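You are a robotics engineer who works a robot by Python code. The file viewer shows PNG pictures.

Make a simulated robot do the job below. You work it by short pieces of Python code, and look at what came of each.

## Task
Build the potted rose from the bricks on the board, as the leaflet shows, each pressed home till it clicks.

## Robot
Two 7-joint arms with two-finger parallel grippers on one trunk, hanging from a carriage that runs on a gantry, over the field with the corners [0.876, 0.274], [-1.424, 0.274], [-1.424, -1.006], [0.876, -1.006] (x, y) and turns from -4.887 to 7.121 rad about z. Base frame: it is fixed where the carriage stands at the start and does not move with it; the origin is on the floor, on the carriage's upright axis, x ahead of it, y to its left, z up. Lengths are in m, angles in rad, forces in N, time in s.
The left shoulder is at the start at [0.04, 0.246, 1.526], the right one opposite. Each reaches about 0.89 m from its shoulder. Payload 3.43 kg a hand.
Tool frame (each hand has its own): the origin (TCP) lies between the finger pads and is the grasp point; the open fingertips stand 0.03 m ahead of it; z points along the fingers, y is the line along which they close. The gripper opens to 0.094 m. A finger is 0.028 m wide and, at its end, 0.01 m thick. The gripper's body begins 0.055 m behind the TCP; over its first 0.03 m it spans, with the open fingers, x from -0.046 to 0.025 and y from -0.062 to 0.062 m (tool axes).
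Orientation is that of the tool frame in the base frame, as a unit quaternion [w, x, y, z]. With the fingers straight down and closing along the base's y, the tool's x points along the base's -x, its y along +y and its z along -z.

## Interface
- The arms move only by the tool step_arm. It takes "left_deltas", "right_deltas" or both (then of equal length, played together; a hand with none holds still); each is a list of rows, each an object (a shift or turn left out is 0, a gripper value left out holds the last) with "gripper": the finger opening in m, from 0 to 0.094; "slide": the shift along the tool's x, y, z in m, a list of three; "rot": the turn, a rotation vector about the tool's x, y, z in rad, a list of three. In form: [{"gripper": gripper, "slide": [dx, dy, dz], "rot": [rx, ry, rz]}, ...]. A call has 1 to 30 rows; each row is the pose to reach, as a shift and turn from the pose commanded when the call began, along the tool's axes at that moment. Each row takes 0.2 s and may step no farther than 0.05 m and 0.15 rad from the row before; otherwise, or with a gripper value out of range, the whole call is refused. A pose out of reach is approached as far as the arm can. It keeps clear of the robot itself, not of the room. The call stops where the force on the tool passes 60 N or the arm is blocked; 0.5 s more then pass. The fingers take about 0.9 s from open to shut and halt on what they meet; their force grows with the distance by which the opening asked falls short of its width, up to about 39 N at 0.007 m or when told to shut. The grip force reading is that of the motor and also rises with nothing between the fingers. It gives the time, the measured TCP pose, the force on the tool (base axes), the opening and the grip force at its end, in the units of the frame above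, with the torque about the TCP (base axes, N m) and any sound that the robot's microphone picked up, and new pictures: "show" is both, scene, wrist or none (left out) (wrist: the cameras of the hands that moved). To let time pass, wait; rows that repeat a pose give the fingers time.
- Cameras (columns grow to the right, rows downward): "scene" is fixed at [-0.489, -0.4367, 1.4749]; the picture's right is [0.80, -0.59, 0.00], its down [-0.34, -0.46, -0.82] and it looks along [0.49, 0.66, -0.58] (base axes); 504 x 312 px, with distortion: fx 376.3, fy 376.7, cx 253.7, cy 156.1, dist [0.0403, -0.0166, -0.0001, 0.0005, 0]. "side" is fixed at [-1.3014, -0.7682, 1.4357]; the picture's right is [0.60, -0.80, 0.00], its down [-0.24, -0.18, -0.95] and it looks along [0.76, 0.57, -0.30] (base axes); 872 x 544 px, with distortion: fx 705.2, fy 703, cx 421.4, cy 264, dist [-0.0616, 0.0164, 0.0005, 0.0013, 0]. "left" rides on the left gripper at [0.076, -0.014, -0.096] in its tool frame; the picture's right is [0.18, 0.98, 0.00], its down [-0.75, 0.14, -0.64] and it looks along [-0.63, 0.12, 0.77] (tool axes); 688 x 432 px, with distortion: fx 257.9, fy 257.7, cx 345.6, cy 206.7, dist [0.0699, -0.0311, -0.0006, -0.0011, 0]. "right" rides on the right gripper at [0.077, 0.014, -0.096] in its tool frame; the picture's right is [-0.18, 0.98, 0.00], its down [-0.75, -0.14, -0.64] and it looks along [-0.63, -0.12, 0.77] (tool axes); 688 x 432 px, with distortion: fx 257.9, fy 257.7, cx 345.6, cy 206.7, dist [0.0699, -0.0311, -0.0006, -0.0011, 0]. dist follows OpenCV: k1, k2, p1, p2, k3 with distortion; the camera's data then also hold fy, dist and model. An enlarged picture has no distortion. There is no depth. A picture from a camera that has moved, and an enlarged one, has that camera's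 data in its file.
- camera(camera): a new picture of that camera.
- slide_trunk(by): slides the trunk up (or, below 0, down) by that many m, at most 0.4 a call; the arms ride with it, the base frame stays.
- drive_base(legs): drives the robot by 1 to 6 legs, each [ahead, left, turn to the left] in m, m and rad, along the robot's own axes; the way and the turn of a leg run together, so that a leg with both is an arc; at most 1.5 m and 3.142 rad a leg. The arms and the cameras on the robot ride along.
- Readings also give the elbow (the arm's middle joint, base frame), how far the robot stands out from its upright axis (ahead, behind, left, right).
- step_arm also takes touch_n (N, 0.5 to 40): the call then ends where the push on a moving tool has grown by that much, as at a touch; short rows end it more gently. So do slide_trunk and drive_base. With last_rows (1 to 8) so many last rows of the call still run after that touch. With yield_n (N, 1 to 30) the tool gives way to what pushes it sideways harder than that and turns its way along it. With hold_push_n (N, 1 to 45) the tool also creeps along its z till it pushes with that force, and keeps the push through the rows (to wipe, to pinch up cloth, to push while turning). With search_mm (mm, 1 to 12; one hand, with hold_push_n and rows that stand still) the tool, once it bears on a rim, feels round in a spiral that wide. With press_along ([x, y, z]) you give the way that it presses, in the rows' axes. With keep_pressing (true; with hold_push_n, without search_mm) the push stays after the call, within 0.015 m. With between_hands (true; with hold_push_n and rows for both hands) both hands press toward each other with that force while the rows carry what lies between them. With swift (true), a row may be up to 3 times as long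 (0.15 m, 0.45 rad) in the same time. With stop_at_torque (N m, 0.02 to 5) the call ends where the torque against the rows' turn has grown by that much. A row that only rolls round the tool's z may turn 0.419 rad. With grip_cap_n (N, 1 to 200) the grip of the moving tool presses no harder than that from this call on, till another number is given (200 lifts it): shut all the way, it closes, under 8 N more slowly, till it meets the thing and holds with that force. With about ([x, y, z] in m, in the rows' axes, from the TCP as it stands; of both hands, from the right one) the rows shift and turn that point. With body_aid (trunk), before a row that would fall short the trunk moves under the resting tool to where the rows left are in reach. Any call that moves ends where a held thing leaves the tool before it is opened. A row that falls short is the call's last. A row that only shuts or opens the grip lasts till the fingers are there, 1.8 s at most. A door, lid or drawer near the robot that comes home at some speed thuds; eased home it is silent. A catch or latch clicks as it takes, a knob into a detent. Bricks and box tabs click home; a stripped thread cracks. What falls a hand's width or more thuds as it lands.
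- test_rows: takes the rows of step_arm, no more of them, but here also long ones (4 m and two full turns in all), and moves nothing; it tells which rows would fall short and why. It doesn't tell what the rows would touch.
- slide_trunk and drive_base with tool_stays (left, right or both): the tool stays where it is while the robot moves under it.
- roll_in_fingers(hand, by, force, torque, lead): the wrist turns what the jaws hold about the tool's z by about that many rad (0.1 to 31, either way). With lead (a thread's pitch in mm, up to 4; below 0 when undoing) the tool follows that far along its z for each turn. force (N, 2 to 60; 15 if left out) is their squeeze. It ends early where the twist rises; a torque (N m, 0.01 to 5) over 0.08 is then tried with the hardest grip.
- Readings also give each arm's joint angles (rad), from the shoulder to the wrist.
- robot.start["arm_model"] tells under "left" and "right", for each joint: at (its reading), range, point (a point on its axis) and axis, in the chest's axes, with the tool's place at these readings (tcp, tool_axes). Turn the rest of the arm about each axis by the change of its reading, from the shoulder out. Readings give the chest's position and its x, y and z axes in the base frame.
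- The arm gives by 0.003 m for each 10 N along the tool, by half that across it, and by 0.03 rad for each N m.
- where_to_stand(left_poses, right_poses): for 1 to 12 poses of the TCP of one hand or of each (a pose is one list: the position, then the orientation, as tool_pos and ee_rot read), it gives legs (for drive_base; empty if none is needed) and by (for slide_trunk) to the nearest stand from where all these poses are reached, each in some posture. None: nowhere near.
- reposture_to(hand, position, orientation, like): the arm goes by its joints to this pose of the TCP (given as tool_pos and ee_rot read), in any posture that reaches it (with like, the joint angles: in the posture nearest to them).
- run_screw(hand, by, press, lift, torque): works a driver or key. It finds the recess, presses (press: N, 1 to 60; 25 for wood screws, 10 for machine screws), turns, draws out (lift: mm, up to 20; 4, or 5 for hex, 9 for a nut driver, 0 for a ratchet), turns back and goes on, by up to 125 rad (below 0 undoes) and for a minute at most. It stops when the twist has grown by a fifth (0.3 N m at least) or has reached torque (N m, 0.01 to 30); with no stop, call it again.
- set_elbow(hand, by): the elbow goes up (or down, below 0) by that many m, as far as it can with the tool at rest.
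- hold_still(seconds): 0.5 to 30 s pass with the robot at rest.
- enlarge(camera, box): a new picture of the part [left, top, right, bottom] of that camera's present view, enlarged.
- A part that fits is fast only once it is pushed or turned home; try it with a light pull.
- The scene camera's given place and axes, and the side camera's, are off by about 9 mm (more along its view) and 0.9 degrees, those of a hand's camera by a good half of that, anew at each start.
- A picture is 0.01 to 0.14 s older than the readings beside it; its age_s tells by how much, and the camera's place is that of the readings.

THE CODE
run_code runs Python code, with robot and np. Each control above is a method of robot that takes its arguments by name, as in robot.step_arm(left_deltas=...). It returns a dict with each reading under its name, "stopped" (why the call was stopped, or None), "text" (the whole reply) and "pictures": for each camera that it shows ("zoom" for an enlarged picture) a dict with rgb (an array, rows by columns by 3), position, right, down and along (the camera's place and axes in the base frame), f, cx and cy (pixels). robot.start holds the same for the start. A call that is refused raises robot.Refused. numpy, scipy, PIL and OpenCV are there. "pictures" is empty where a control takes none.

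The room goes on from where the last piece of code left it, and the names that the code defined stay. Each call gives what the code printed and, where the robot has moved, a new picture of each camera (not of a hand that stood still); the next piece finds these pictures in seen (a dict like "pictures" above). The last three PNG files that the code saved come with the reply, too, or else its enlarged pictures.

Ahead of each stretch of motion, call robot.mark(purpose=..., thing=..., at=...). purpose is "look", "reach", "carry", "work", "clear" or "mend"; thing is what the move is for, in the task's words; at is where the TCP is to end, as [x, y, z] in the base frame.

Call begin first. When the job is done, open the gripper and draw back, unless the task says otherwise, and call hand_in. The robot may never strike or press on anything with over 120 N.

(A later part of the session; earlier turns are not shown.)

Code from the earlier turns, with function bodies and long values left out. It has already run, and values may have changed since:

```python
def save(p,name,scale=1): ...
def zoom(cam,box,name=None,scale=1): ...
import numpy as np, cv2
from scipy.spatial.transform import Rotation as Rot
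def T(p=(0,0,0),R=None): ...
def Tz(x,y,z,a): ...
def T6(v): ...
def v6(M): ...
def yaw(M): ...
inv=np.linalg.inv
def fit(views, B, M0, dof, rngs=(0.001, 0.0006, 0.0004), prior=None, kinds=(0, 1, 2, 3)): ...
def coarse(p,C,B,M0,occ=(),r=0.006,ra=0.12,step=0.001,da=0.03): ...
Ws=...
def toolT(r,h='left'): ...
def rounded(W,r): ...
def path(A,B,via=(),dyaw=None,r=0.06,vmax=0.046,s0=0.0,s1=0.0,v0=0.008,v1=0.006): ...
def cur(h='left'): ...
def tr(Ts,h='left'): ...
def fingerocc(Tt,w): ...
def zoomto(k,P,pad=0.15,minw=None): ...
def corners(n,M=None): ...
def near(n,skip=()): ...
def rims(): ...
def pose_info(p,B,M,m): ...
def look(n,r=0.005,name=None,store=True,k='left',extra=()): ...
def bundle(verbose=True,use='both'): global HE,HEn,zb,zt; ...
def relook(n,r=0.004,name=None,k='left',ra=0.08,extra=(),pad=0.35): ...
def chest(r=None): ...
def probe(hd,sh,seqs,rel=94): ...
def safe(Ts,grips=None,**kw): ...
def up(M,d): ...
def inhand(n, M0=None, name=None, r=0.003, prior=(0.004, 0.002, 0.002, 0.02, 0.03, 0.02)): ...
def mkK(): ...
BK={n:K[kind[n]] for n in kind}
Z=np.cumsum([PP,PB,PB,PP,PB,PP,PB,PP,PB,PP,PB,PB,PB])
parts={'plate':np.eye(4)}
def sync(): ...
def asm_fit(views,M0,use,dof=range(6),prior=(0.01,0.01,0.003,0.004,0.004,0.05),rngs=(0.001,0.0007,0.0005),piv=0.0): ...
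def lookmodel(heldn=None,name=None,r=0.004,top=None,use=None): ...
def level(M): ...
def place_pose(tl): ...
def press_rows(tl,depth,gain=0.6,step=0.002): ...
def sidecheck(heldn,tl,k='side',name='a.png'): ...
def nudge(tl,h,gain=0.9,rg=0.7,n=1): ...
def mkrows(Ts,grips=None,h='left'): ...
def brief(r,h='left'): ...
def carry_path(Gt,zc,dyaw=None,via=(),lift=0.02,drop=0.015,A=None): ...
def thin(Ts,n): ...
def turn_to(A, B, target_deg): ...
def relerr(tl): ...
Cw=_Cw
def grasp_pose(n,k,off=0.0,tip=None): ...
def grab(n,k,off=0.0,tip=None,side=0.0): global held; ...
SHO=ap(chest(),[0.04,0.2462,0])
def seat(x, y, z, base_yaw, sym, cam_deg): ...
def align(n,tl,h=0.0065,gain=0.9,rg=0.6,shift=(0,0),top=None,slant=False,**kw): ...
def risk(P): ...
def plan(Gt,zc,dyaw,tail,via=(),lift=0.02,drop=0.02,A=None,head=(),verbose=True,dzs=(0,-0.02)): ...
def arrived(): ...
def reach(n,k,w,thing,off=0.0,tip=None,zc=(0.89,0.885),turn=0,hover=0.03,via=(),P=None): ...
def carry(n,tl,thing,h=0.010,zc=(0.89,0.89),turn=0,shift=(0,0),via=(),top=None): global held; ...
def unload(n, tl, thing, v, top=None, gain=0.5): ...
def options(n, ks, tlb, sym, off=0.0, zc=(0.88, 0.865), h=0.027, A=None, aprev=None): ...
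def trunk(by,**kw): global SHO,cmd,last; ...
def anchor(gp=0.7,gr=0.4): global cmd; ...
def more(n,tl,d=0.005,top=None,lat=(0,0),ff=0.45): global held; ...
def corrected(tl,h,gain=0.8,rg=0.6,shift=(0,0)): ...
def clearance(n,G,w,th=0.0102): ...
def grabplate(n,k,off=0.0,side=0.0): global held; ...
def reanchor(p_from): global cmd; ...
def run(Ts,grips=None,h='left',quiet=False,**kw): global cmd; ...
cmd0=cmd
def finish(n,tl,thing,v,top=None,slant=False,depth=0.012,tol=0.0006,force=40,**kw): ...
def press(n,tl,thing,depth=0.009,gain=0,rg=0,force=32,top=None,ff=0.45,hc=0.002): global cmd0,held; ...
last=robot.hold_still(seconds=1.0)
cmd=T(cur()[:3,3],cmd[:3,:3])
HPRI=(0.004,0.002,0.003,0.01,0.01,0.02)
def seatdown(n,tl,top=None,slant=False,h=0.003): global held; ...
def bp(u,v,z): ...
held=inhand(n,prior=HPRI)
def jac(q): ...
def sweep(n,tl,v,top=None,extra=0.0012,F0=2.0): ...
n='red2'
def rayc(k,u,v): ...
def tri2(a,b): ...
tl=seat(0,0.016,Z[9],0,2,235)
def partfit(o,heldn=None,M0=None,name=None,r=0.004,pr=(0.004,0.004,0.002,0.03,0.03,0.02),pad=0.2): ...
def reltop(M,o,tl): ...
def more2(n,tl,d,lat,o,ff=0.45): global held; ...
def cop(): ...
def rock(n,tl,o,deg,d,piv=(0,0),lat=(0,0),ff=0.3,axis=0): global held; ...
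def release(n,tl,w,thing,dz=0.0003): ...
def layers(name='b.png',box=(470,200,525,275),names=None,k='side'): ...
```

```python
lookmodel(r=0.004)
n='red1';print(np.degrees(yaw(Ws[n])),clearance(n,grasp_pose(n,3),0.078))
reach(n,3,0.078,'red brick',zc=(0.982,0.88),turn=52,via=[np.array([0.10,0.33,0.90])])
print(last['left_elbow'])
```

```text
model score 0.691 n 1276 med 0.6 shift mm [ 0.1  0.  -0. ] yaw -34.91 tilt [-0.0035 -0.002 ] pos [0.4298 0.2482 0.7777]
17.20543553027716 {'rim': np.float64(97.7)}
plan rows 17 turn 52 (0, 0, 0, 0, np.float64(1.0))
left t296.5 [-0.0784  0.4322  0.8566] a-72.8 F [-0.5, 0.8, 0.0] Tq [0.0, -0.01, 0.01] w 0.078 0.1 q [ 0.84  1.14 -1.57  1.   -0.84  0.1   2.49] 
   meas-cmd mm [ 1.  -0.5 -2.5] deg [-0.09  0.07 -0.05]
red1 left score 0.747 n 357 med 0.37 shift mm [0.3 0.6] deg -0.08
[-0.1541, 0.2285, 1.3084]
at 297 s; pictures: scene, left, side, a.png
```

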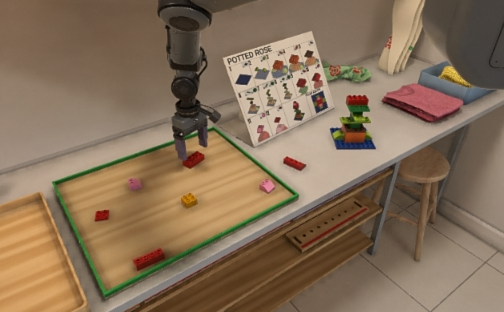

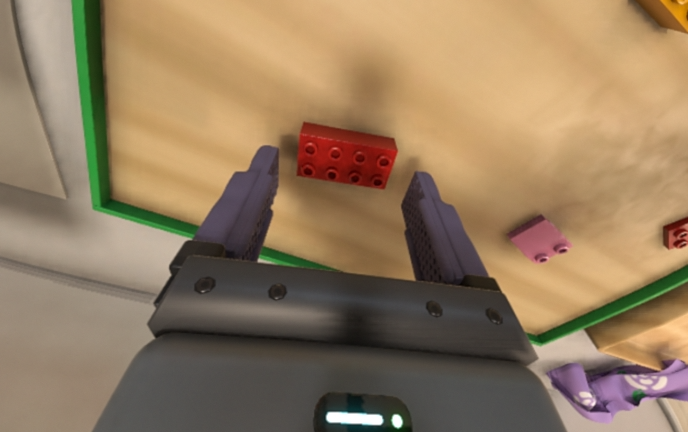

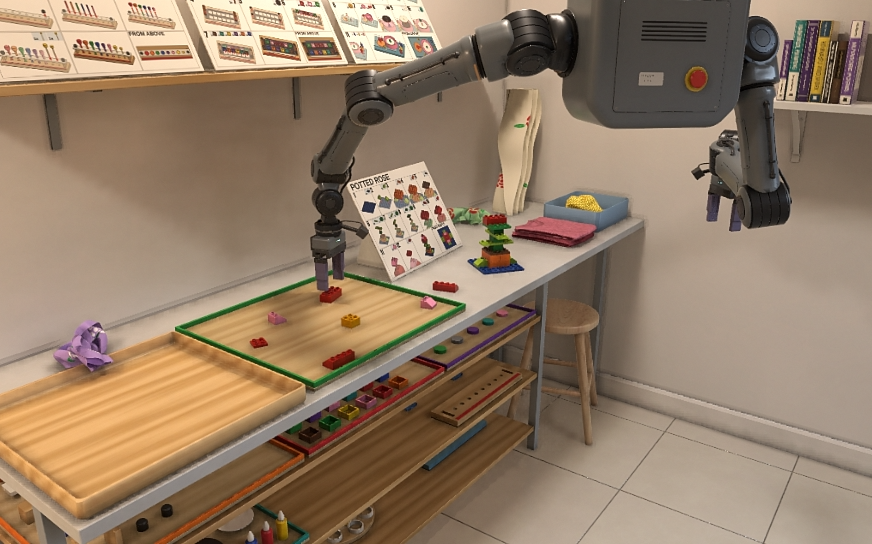

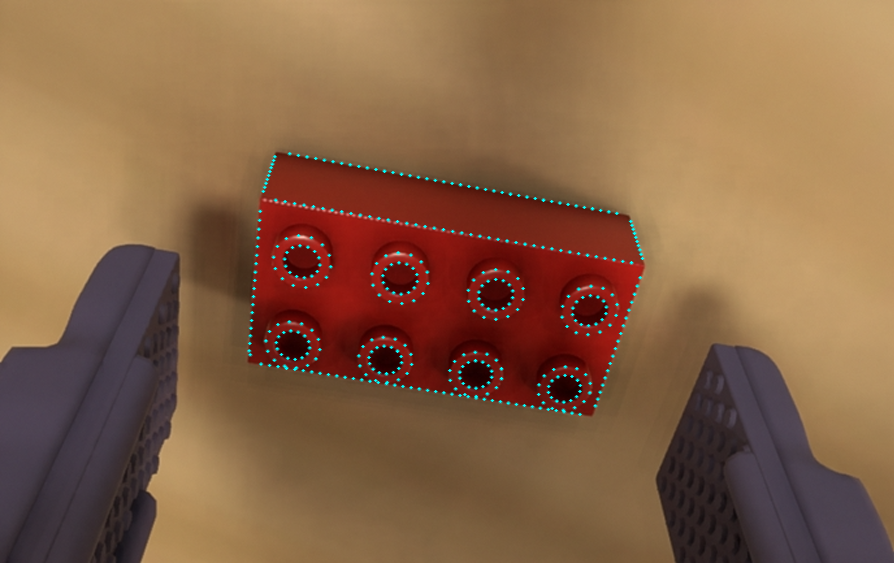

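```python
grab(n,3,off=0.001)
tl=seat(0,-0.016,Z[9],0,2,235);print(np.degrees(yaw(place_pose(tl))),place_pose(tl)[:3,3])
```

```text
left t298.2 [-0.0768  0.4319  0.825 ] a-72.8 F [-0.5, -0.1, 0.5] Tq [0.01, -0.02, 0.0] w 0.078 0.1 q [ 0.79  1.06 -1.58  0.86 -0.79  0.14  2.46] 
   meas-cmd mm [ 2.  -0.5 -0.1] deg [-0.   -0.    0.02]
red1 left score 0.836 n 337 med 0.42 shift mm [2.7 0.4] deg -0.01
before closing: brick in tool mm [-1.7 -0.9 38.9]
grip 0.0623 38.8 [-1.0, 0.0, -0.5]
held red1 score 0.855 n 314 med 0.3 tool xyz mm [-0.84 -0.15 38.62] yaw 90.08 tilt deg [0.03 0.08]
-124.99355173852985 [0.41953414 0.23413601 0.94425093]
at 299 s; pictures: scene, left, side, 725_zoom.png, 727_zoom.png
```

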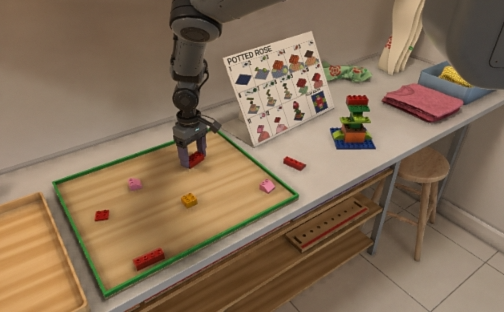

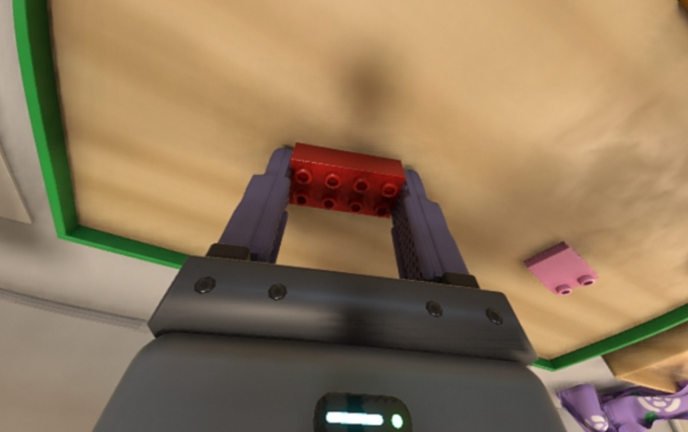

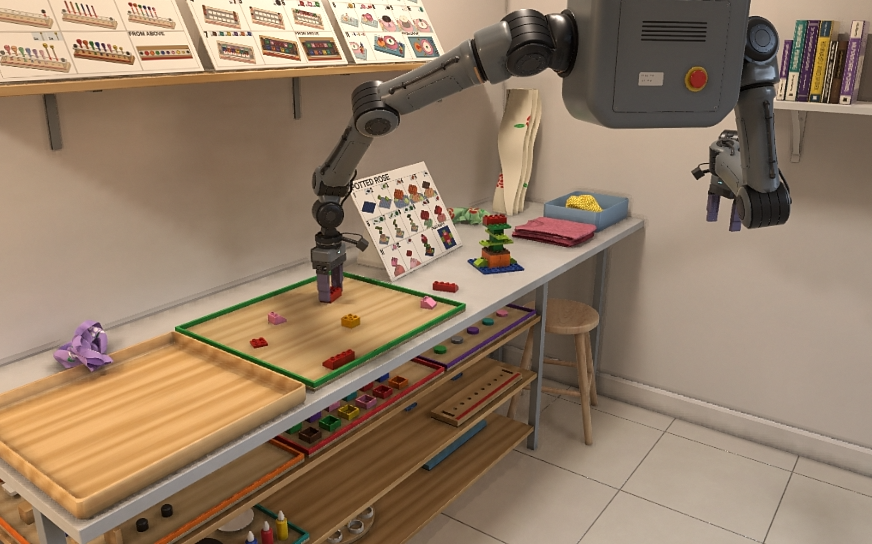

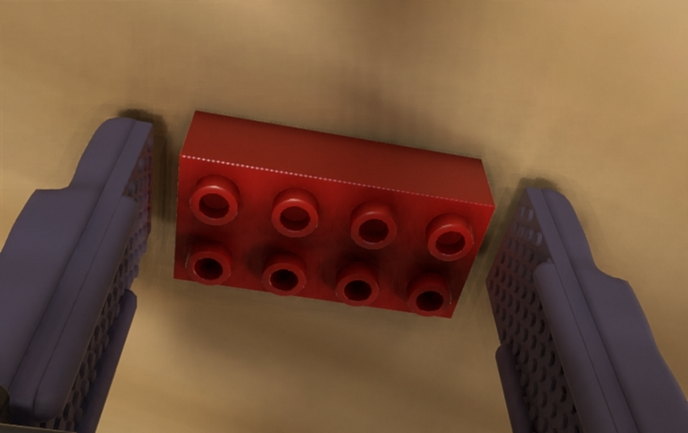

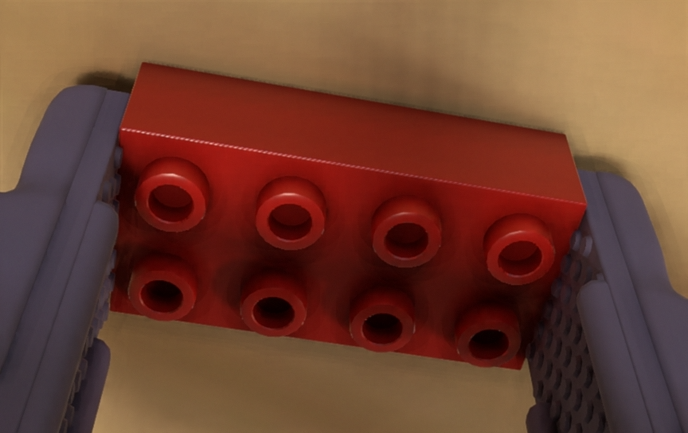

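```python
top=['green44','red2']
v=carry(n,tl,'red brick',h=0.028,zc=(0.885,0.998),turn=-52,shift=(0,-0.002),top=top,via=[np.array([0.10,0.33,0.915])])
Mr=partfit('red2',n,name='a.png');d=reltop(Mr,'red2',tl)
```

```text
plan rows 17 turn -52 (0, 0, 0, 0, np.float64(4.9))
left t303.1 [0.4217 0.2333 0.9723] a-124.9 F [-0.2, 0.2, -0.1] Tq [0.01, -0.01, -0.03] w 0.0623 39.2 q [ 1.29  0.27 -1.68  1.08 -1.28 -0.16  2.5 ] 
   meas-cmd mm [ 2.7  0.5 -0. ] deg [0.3  0.19 0.12]
held red1 score 0.838 n 306 med 0.37 tool xyz mm [-0.81 -0.25 38.51] yaw 89.92 tilt deg [0.24 0.28]
model score 0.684 n 1843 med 0.44 shift mm [0.7 0.6 1.3] yaw -35.2 tilt [0.0028 0.0035] pos [0.4305 0.2487 0.7789]
brick vs seat (plate axes): mm [ 1.66 -1.51 26.77] deg [0.6  0.1  0.25]
red2 score 0.948 n 153 med 0.25 vs rigid model mm [ 0.   -0.02 -0.03] deg [-0.46 -0.05 -0.04]
held vs its seat on red2 mm [ 1.71 -1.7  26.53] deg [1.06 0.16 0.29]
at 303 s; pictures: scene, left, side, c.png, a.png
```

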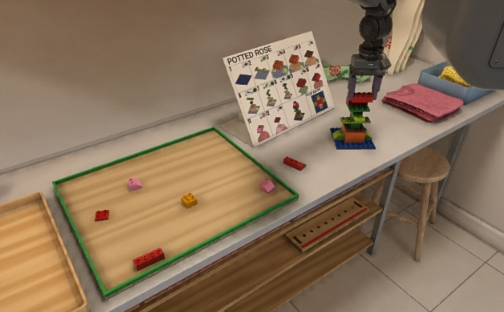

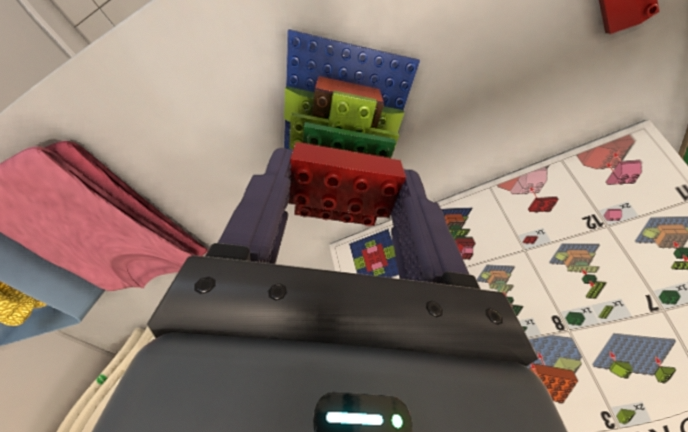

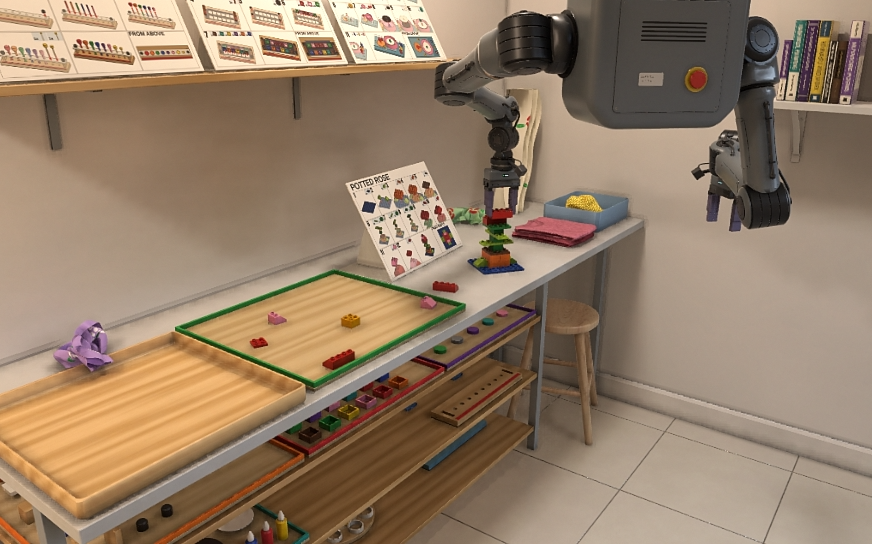

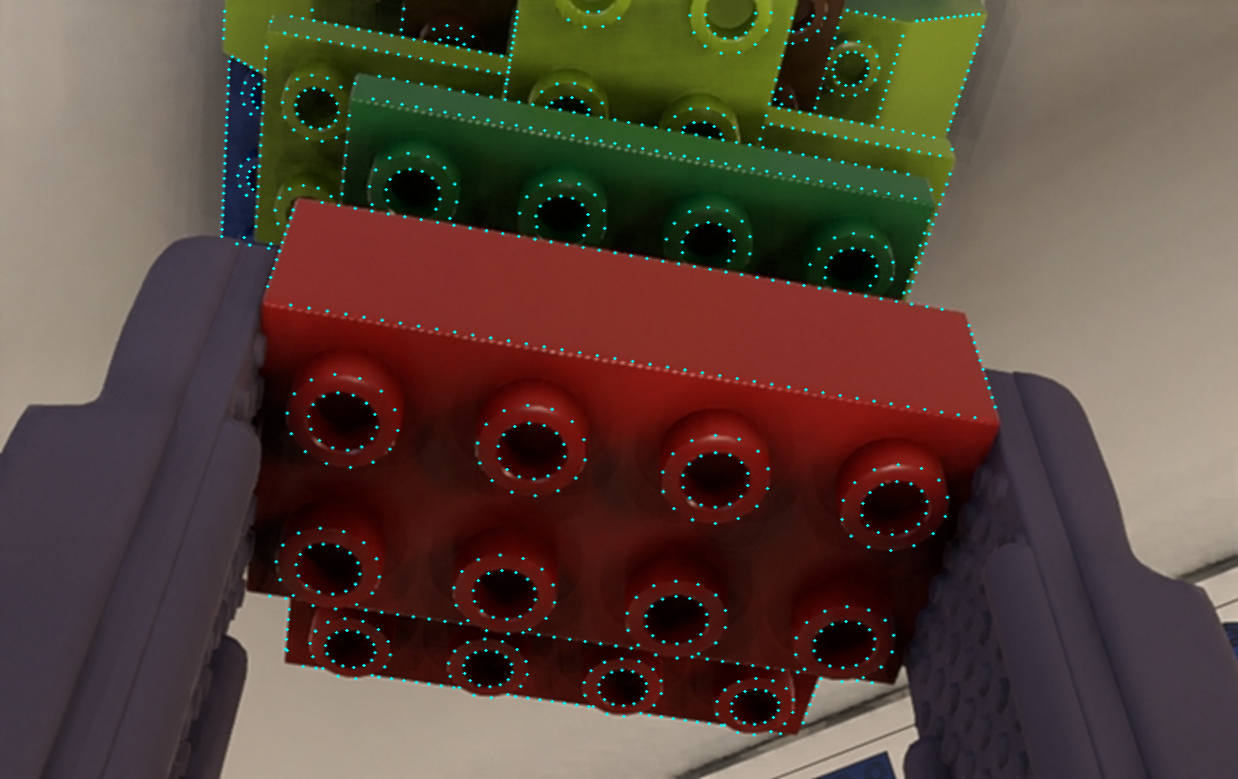

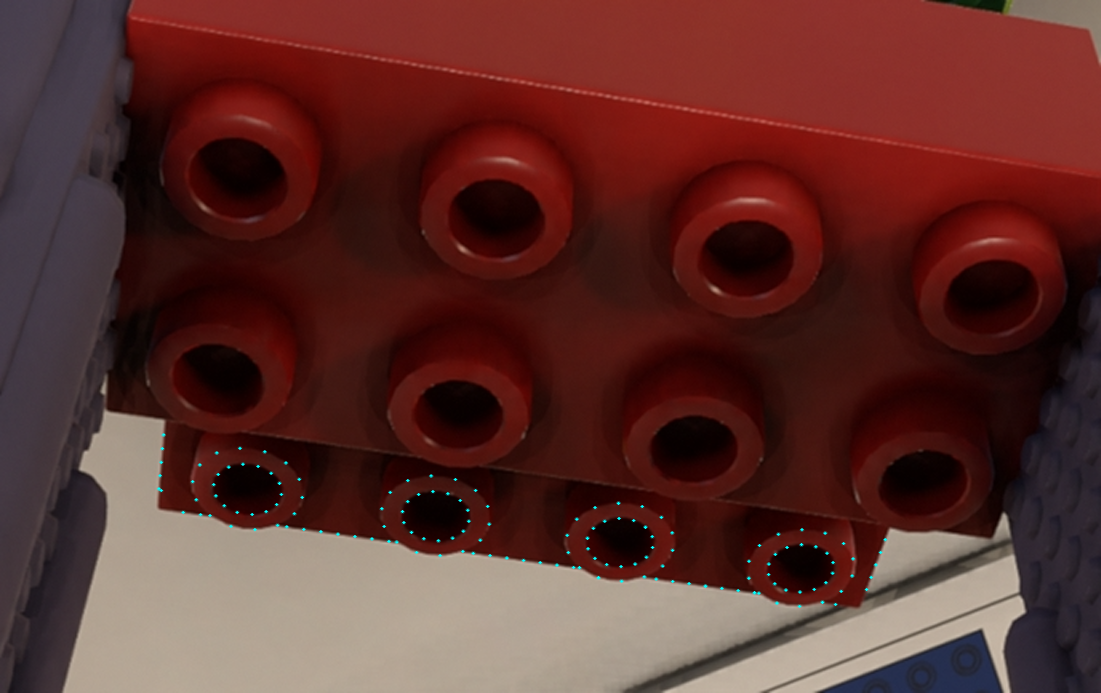

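```python
def seatside(n,tl,top,axis,h=0.003,hs=0.015,extra=0.0):
    # down past the neighbour's edge first, then in against it
    B=corrected(tl,h,0.95,0.6);R=Ws['plate'][:3,:3];u=R[:,axis];gap=(cmd[:3,3]-B[:3,3])@u
    B[:3,3]-=u*np.sign(gap)*extra;gap=(cmd[:3,3]-B[:3,3])@u
    via=[B[:3,3]+u*gap+[0,0,hs-h],B[:3,3]+[0,0,0.004]]
    run(path(cmd,B,via,v0=0.004,v1=0.002,r=0.003),touch_n=10)
    lookmodel(n,'c.png',r=0.004,top=top);return relerr(tl)
v=seatside(n,tl,top,1,extra=0.0003)
```

```text
left t304.4 [0.4188 0.2351 0.9486] a-125.2 F [-0.8, -1.6, 2.8] Tq [-0.01, 0.04, -0.01] w 0.0623 38.5 q [ 1.25  0.24 -1.69  1.   -1.24 -0.15  2.44] 
   meas-cmd mm [-1.9  0.3  0.1] deg [-0.2   0.13 -0.12]
model score 0.722 n 1634 med 0.48 shift mm [-2.1 -1.  -0.6] yaw -35.16 tilt [0.001  0.0058] pos [0.4284 0.2478 0.7784]
brick vs seat (plate axes): mm [0.01 0.02 3.64] deg [ 0.23 -0.04 -0.15]
at 304 s; pictures: scene, left, side, c.png
```

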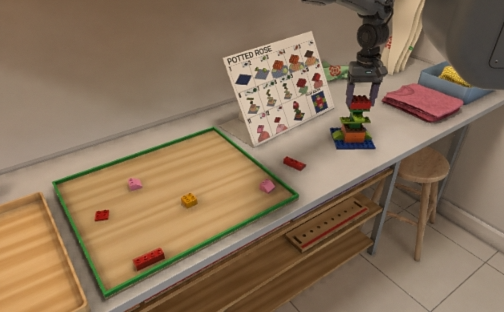

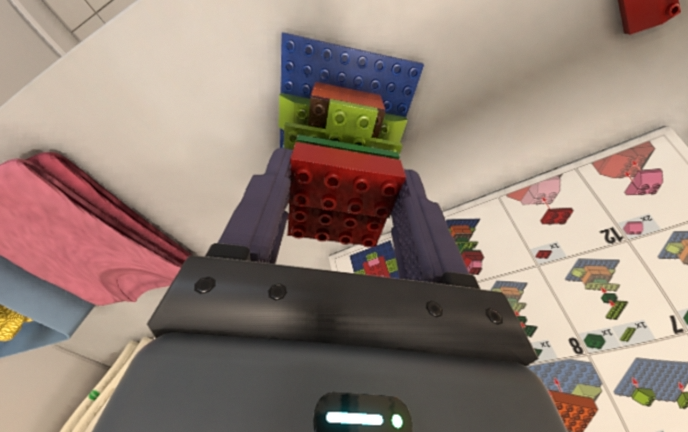

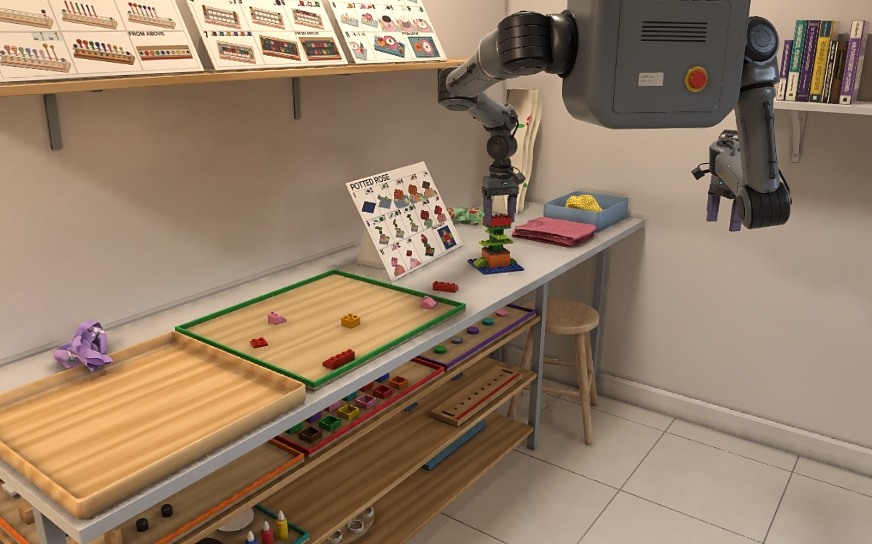

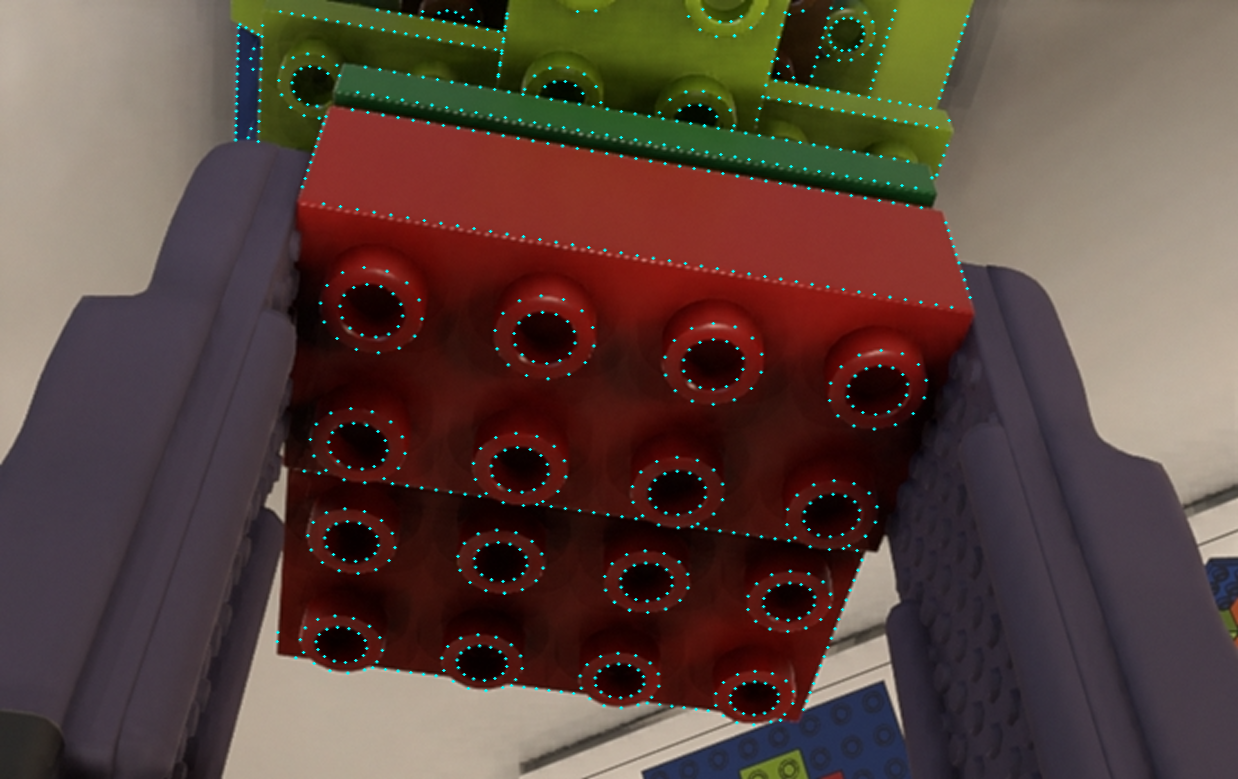

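```python
def press2(n,tl,thing,o,depth=0.014,force=34,ff=0.4,tilt=(0,0),lat=(0,0),hc=0.002,top=None):
    global held,cmd0
    h=(inv(Ws['plate'])@cur()@held)[2,3]-tl[2,3];B=cmd.copy();cmd0=B;R=Ws['plate'][:3,:3];c=(B@held)[:3,3]
    rad=B[:3,3]-SHO;rad[2]=0;rad/=np.linalg.norm(rad)
    N=int(np.ceil((h+depth)/0.0028));P=[]
    for i in range(N):
        d=(h+depth)*(i+1)/N;u=max(0,d-h+hc);f=u/(depth+hc)
        Q=Rot.from_rotvec(R@np.radians(np.r_[tilt,0])*f**1.5).as_matrix()
        P.append(T(np.array([0,0,-d])-rad*ff*u+R@np.r_[lat,0]*f)@T(c-Q@c,Q)@B)
    robot.mark(purpose='work',thing=thing,at=place_pose(tl)[:3,3].tolist())
    run(P,touch_n=force);ck='click' in last['text'];cop()
    held=inhand(n,prior=HPRI);M=partfit(o,n,name='a.png',r=0.005);return ck,reltop(M,o,tl)
ck,d=press2(n,tl,'red brick','red2',depth=0.014,ff=0.4,tilt=(1.2,0));print(ck)
```

```text
left t306.2 [0.4196 0.2338 0.9453] a-125.1 F [-2.4, -1.8, 32.1] Tq [0.03, -0.01, 0.03] w 0.0623 38.6 q [ 1.24  0.27 -1.69  1.06 -1.22 -0.2   2.47] 
   > heard: click
   meas-cmd mm [ 4.7  3.2 14.4] deg [ 0.37 -0.19  0.04]
F plate axes [-0.8 -3.  32.1] centre of pressure from the brick middle, mm [0.7 2.5]
held red1 score 0.848 n 305 med 0.3 tool xyz mm [-0.76 -0.25 38.52] yaw 89.93 tilt deg [0.23 0.15]
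red2 score 0.924 n 269 med 0.21 vs rigid model mm [1.24 0.46 1.36] deg [1.64 0.18 0.09]
held vs its seat on red2 mm [ 0.07  0.15 -0.08] deg [ 0.31 -0.13 -0.07]
True
at 306 s; pictures: scene, left, side, a.png
```

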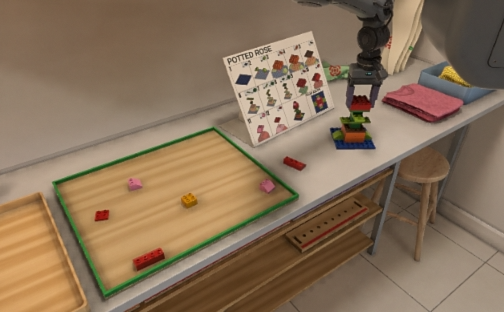

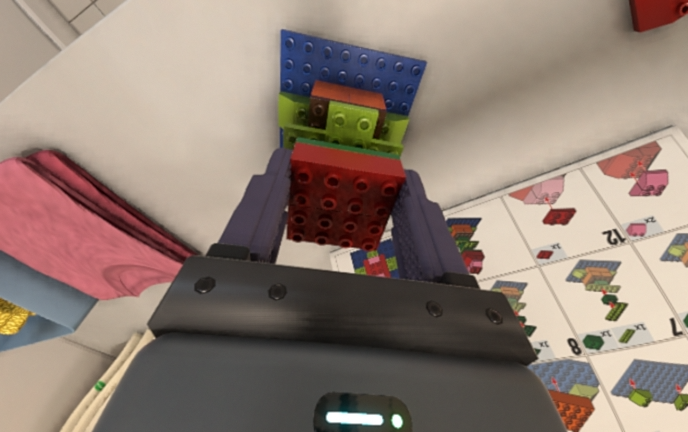

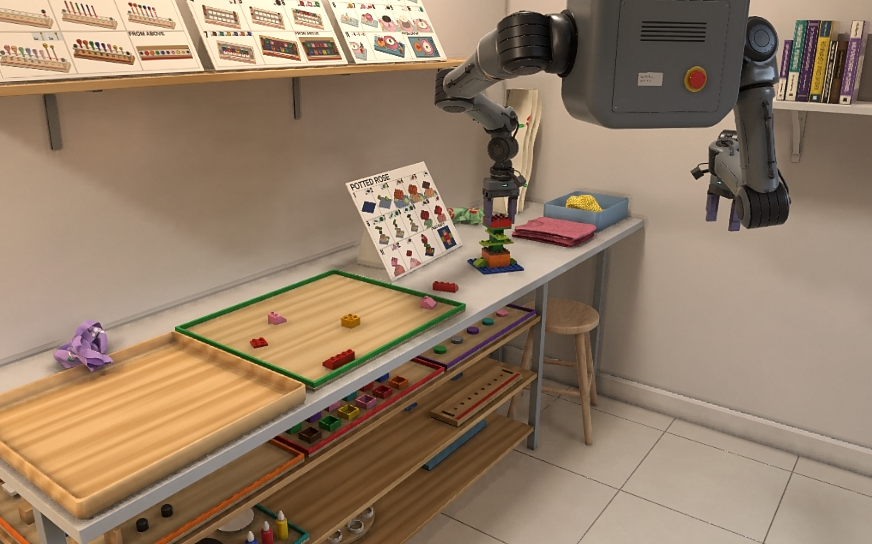

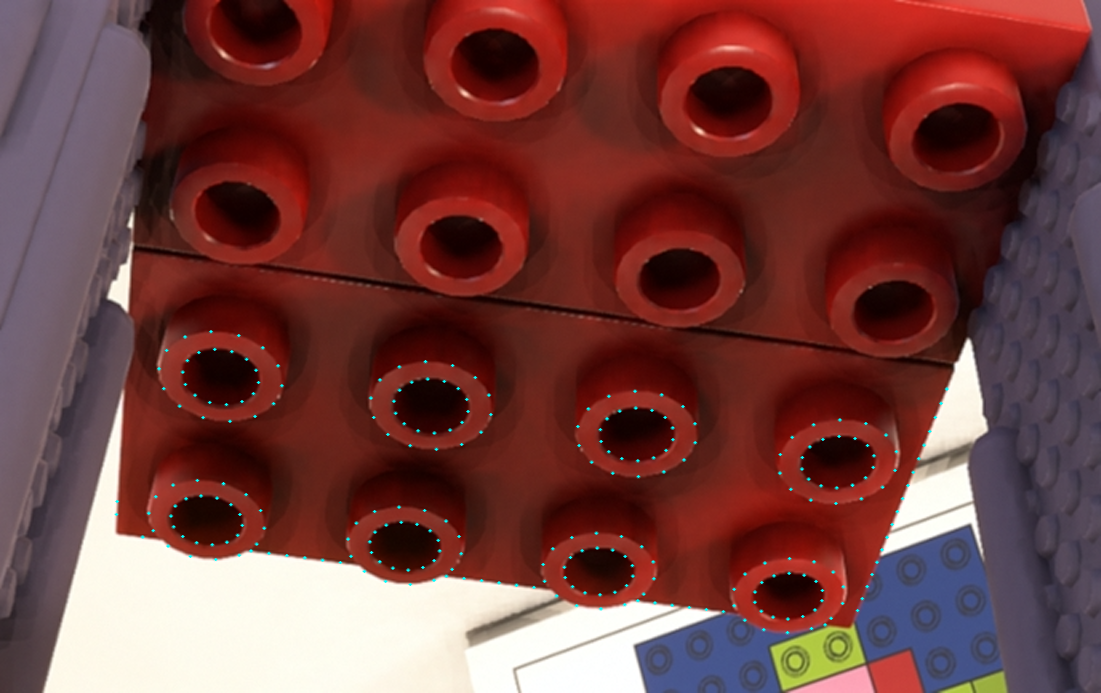

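```python
release(n,tl,0.078,'red brick',dz=0.0);anchor(0.7,0)
n='redslope2';print(np.degrees(yaw(Ws[n])),np.degrees(yaw(grasp_pose(n,3))),BK[n].a,BK[n].b,BK[n].h)
reach(n,3,0.078,'red slope',off=0.002,tip=0.005,zc=(0.985,0.875),turn=-39)
print(last['left_elbow'])
```

```text
left t307.2 [0.4172 0.2343 0.9438] a-125.2 F [0.0, -0.5, 0.4] Tq [0.0, -0.02, 0.01] w 0.0784 0.0 q [ 1.24  0.26 -1.69  1.02 -1.24 -0.16  2.44] 
   meas-cmd mm [-2.9 -0.  -1.5] deg [-0.15  0.02 -0.12]
model score 0.694 n 1332 med 0.48 shift mm [ 0.1 -0.4  0. ] yaw -35.23 tilt [0.0011 0.0034] pos [0.4285 0.2474 0.7784]
-74.06427384977151 -164.06427384977155 0.03174373857201066 0.01574373857201066 0.018881100310980226
plan rows 11 turn -39 (0, 0, 0, 0, np.float64(2.2))
left t309.9 [0.17   0.2487 0.8503] a-164.3 F [0.6, 0.6, -0.2] Tq [0.02, 0.0, 0.0] w 0.0784 0.2 q [ 1.11  0.84 -1.92  1.55 -0.86 -0.29  1.66] 
   meas-cmd mm [0.1 1.  3.2] deg [ 0.08  0.24 -0.19]
redslope2 left score 0.775 n 283 med 0.72 shift mm [0.8 0. ] deg -0.12
[-0.0489, 0.2553, 1.299]
at 310 s; pictures: scene, left, side, a.png
```

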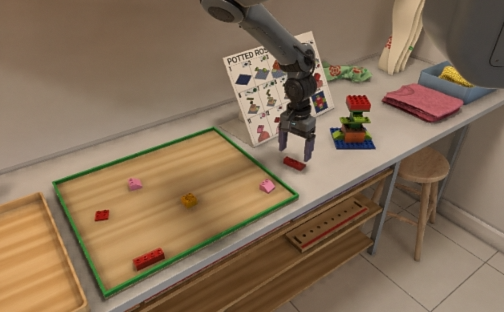

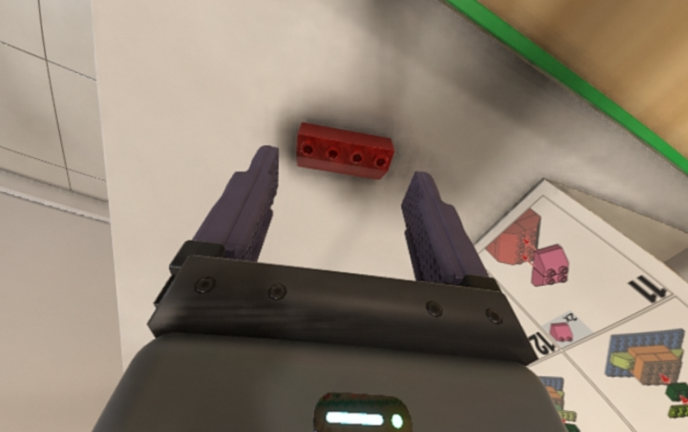

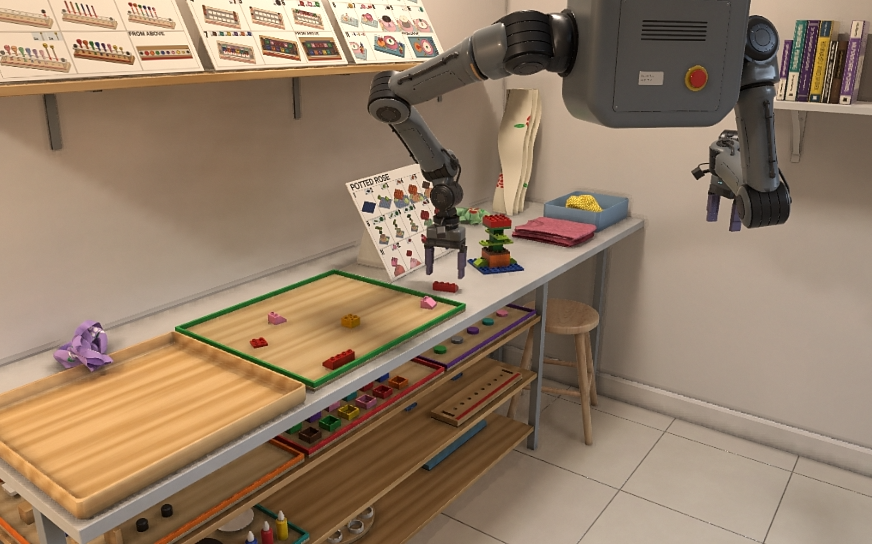

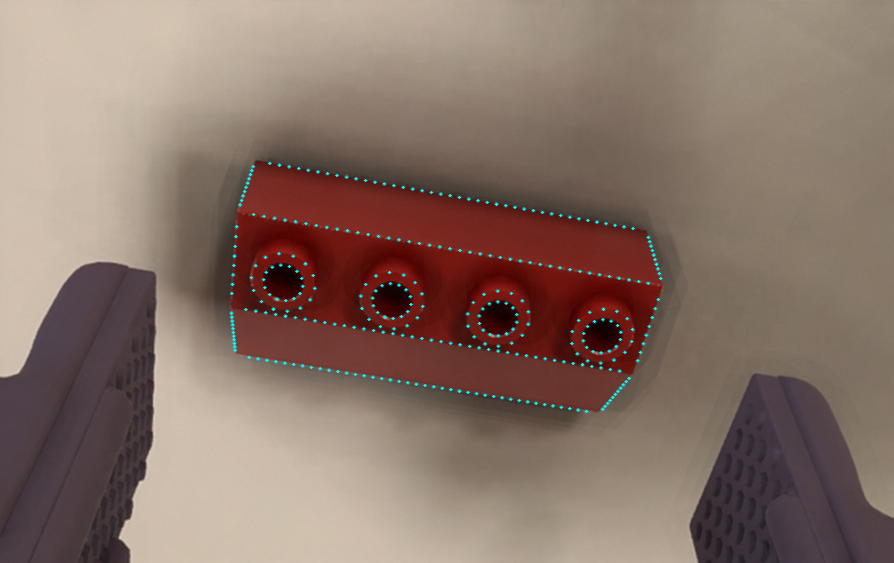

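```python
grab(n,3,off=0.002,tip=0.006)
tl=Tz(0.016,0,Z[10],-np.pi/2);print(np.degrees(yaw(place_pose(tl))),place_pose(tl)[:3,3])
```

```text
left t311.8 [0.1685 0.2483 0.8131] a-164.3 F [0.5, 0.0, -0.5] Tq [-0.01, -0.03, 0.0] w 0.0784 0.0 q [ 1.03  0.78 -1.92  1.43 -0.79 -0.27  1.62] 
   meas-cmd mm [-2.2  0.6 -1. ] deg [ 0.07  0.36 -0.07]
redslope2 left score 0.777 n 278 med 0.73 shift mm [-0.9  1.1] deg -0.13
before closing: brick in tool mm [-3.6  0.1 35. ]
grip 0.0625 38.9 [0.7, 0.4, -0.6]
held redslope2 score 0.802 n 221 med 0.56 tool xyz mm [-3.97  0.07 35.81] yaw 90.37 tilt deg [-0.17 -0.19]
144.4021100038102 [0.43842582 0.24115728 0.96139891]
at 313 s; pictures: scene, left, side, 752_zoom.png, 754_zoom.png
```

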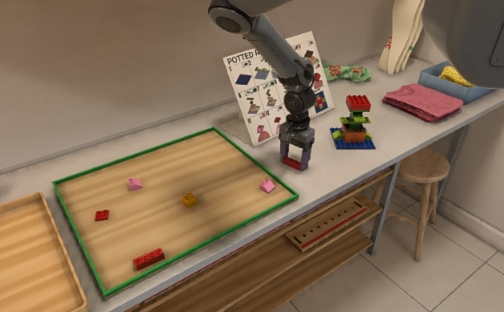

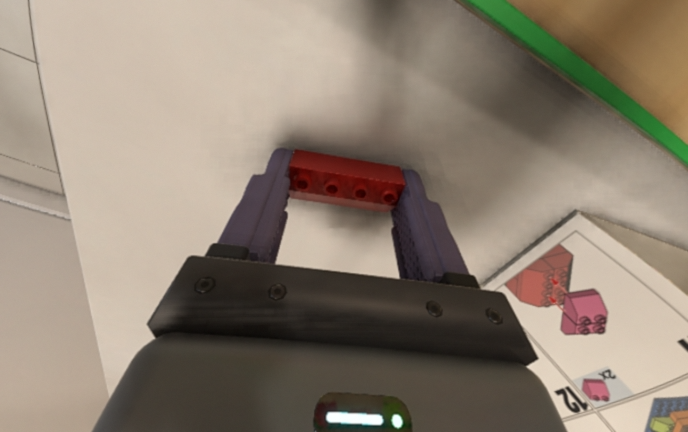

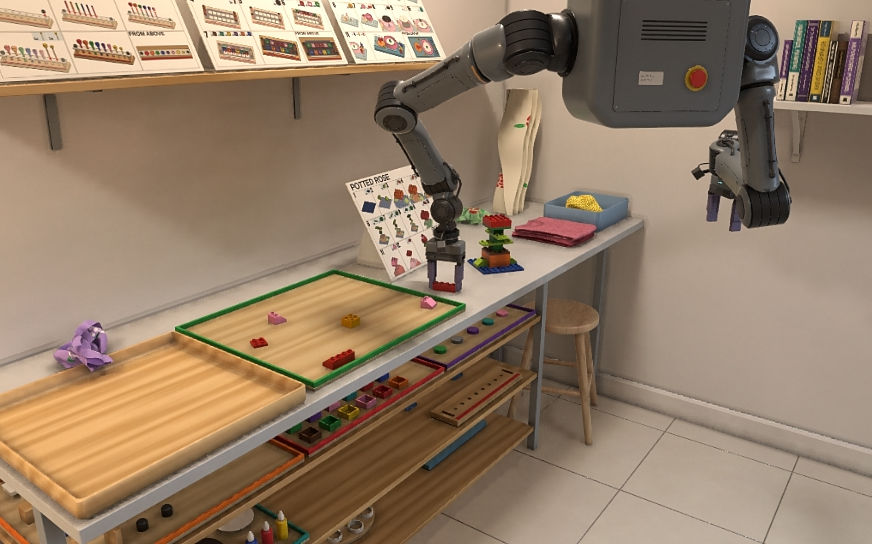

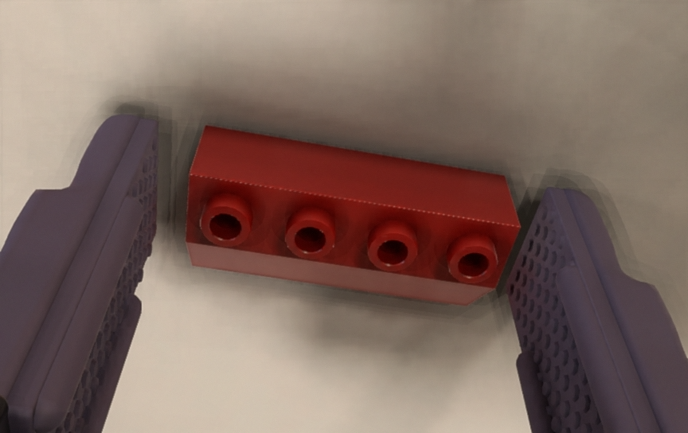

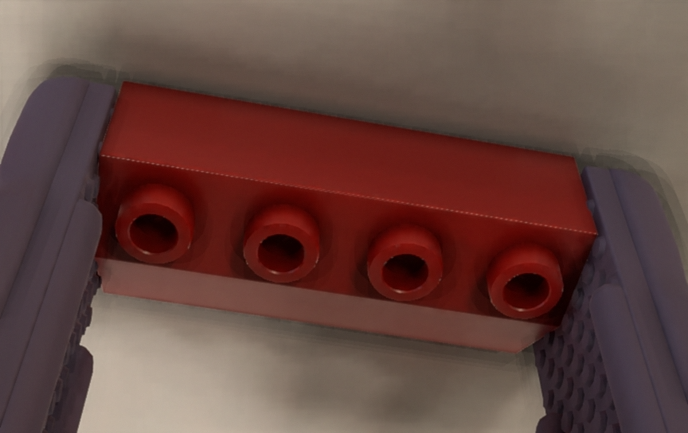

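```python
top=['red1','red2']
v=carry(n,tl,'red slope',h=0.016,zc=(0.90,1.0),turn=-51,top=top)
held=inhand(n,prior=HPRI,name='a.png');Mr=partfit('red2',n);d=reltop(Mr,'red2',tl);Mr=partfit('red1',n);d=reltop(Mr,'red1',tl)
```

```text
plan rows 12 turn -51 (0, 0, 0, 0, 0)
left t315.7 [0.4407 0.2415 0.9747] a144.3 F [0.7, -0.4, -0.9] Tq [0.01, -0.01, 0.0] w 0.0625 38.3 q [ 1.41  0.18 -1.94  1.01 -1.15  0.07  0.99] 
   meas-cmd mm [ 2.5  1.  -2.7] deg [ 0.29  0.17 -0.15]
held redslope2 score 0.869 n 231 med 0.68 tool xyz mm [-3.82 -0.01 35.7 ] yaw 90.25 tilt deg [-0.07 -0.15]
model score 0.766 n 2211 med 0.48 shift mm [0.2 2.3 0.2] yaw -35.22 tilt [ 0.0012 -0.0037] pos [0.4287 0.2497 0.7786]
brick vs seat (plate axes): mm [ 1.76  0.54 13.28] deg [-0.1   0.08 -0.27]
held redslope2 score 0.89 n 231 med 0.57 tool xyz mm [-3.82 -0.02 35.7 ] yaw 90.24 tilt deg [-0.07 -0.15]
red2 score 0.794 n 224 med 0.25 vs rigid model mm [ 0.16  0.05 -0.22] deg [ 0.07 -0.09 -0.16]
held vs its seat on red2 mm [ 1.7   0.57 13.49] deg [-0.16  0.17 -0.13]
red1 score 0.795 n 219 med 0.31 vs rigid model mm [ 0.14 -0.04 -0.  ] deg [-0.01 -0.36 -0.  ]
held vs its seat on red1 mm [ 1.83  0.57 13.18] deg [-0.09  0.44 -0.29]
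at 316 s; pictures: scene, left, side, c.png, a.png
```

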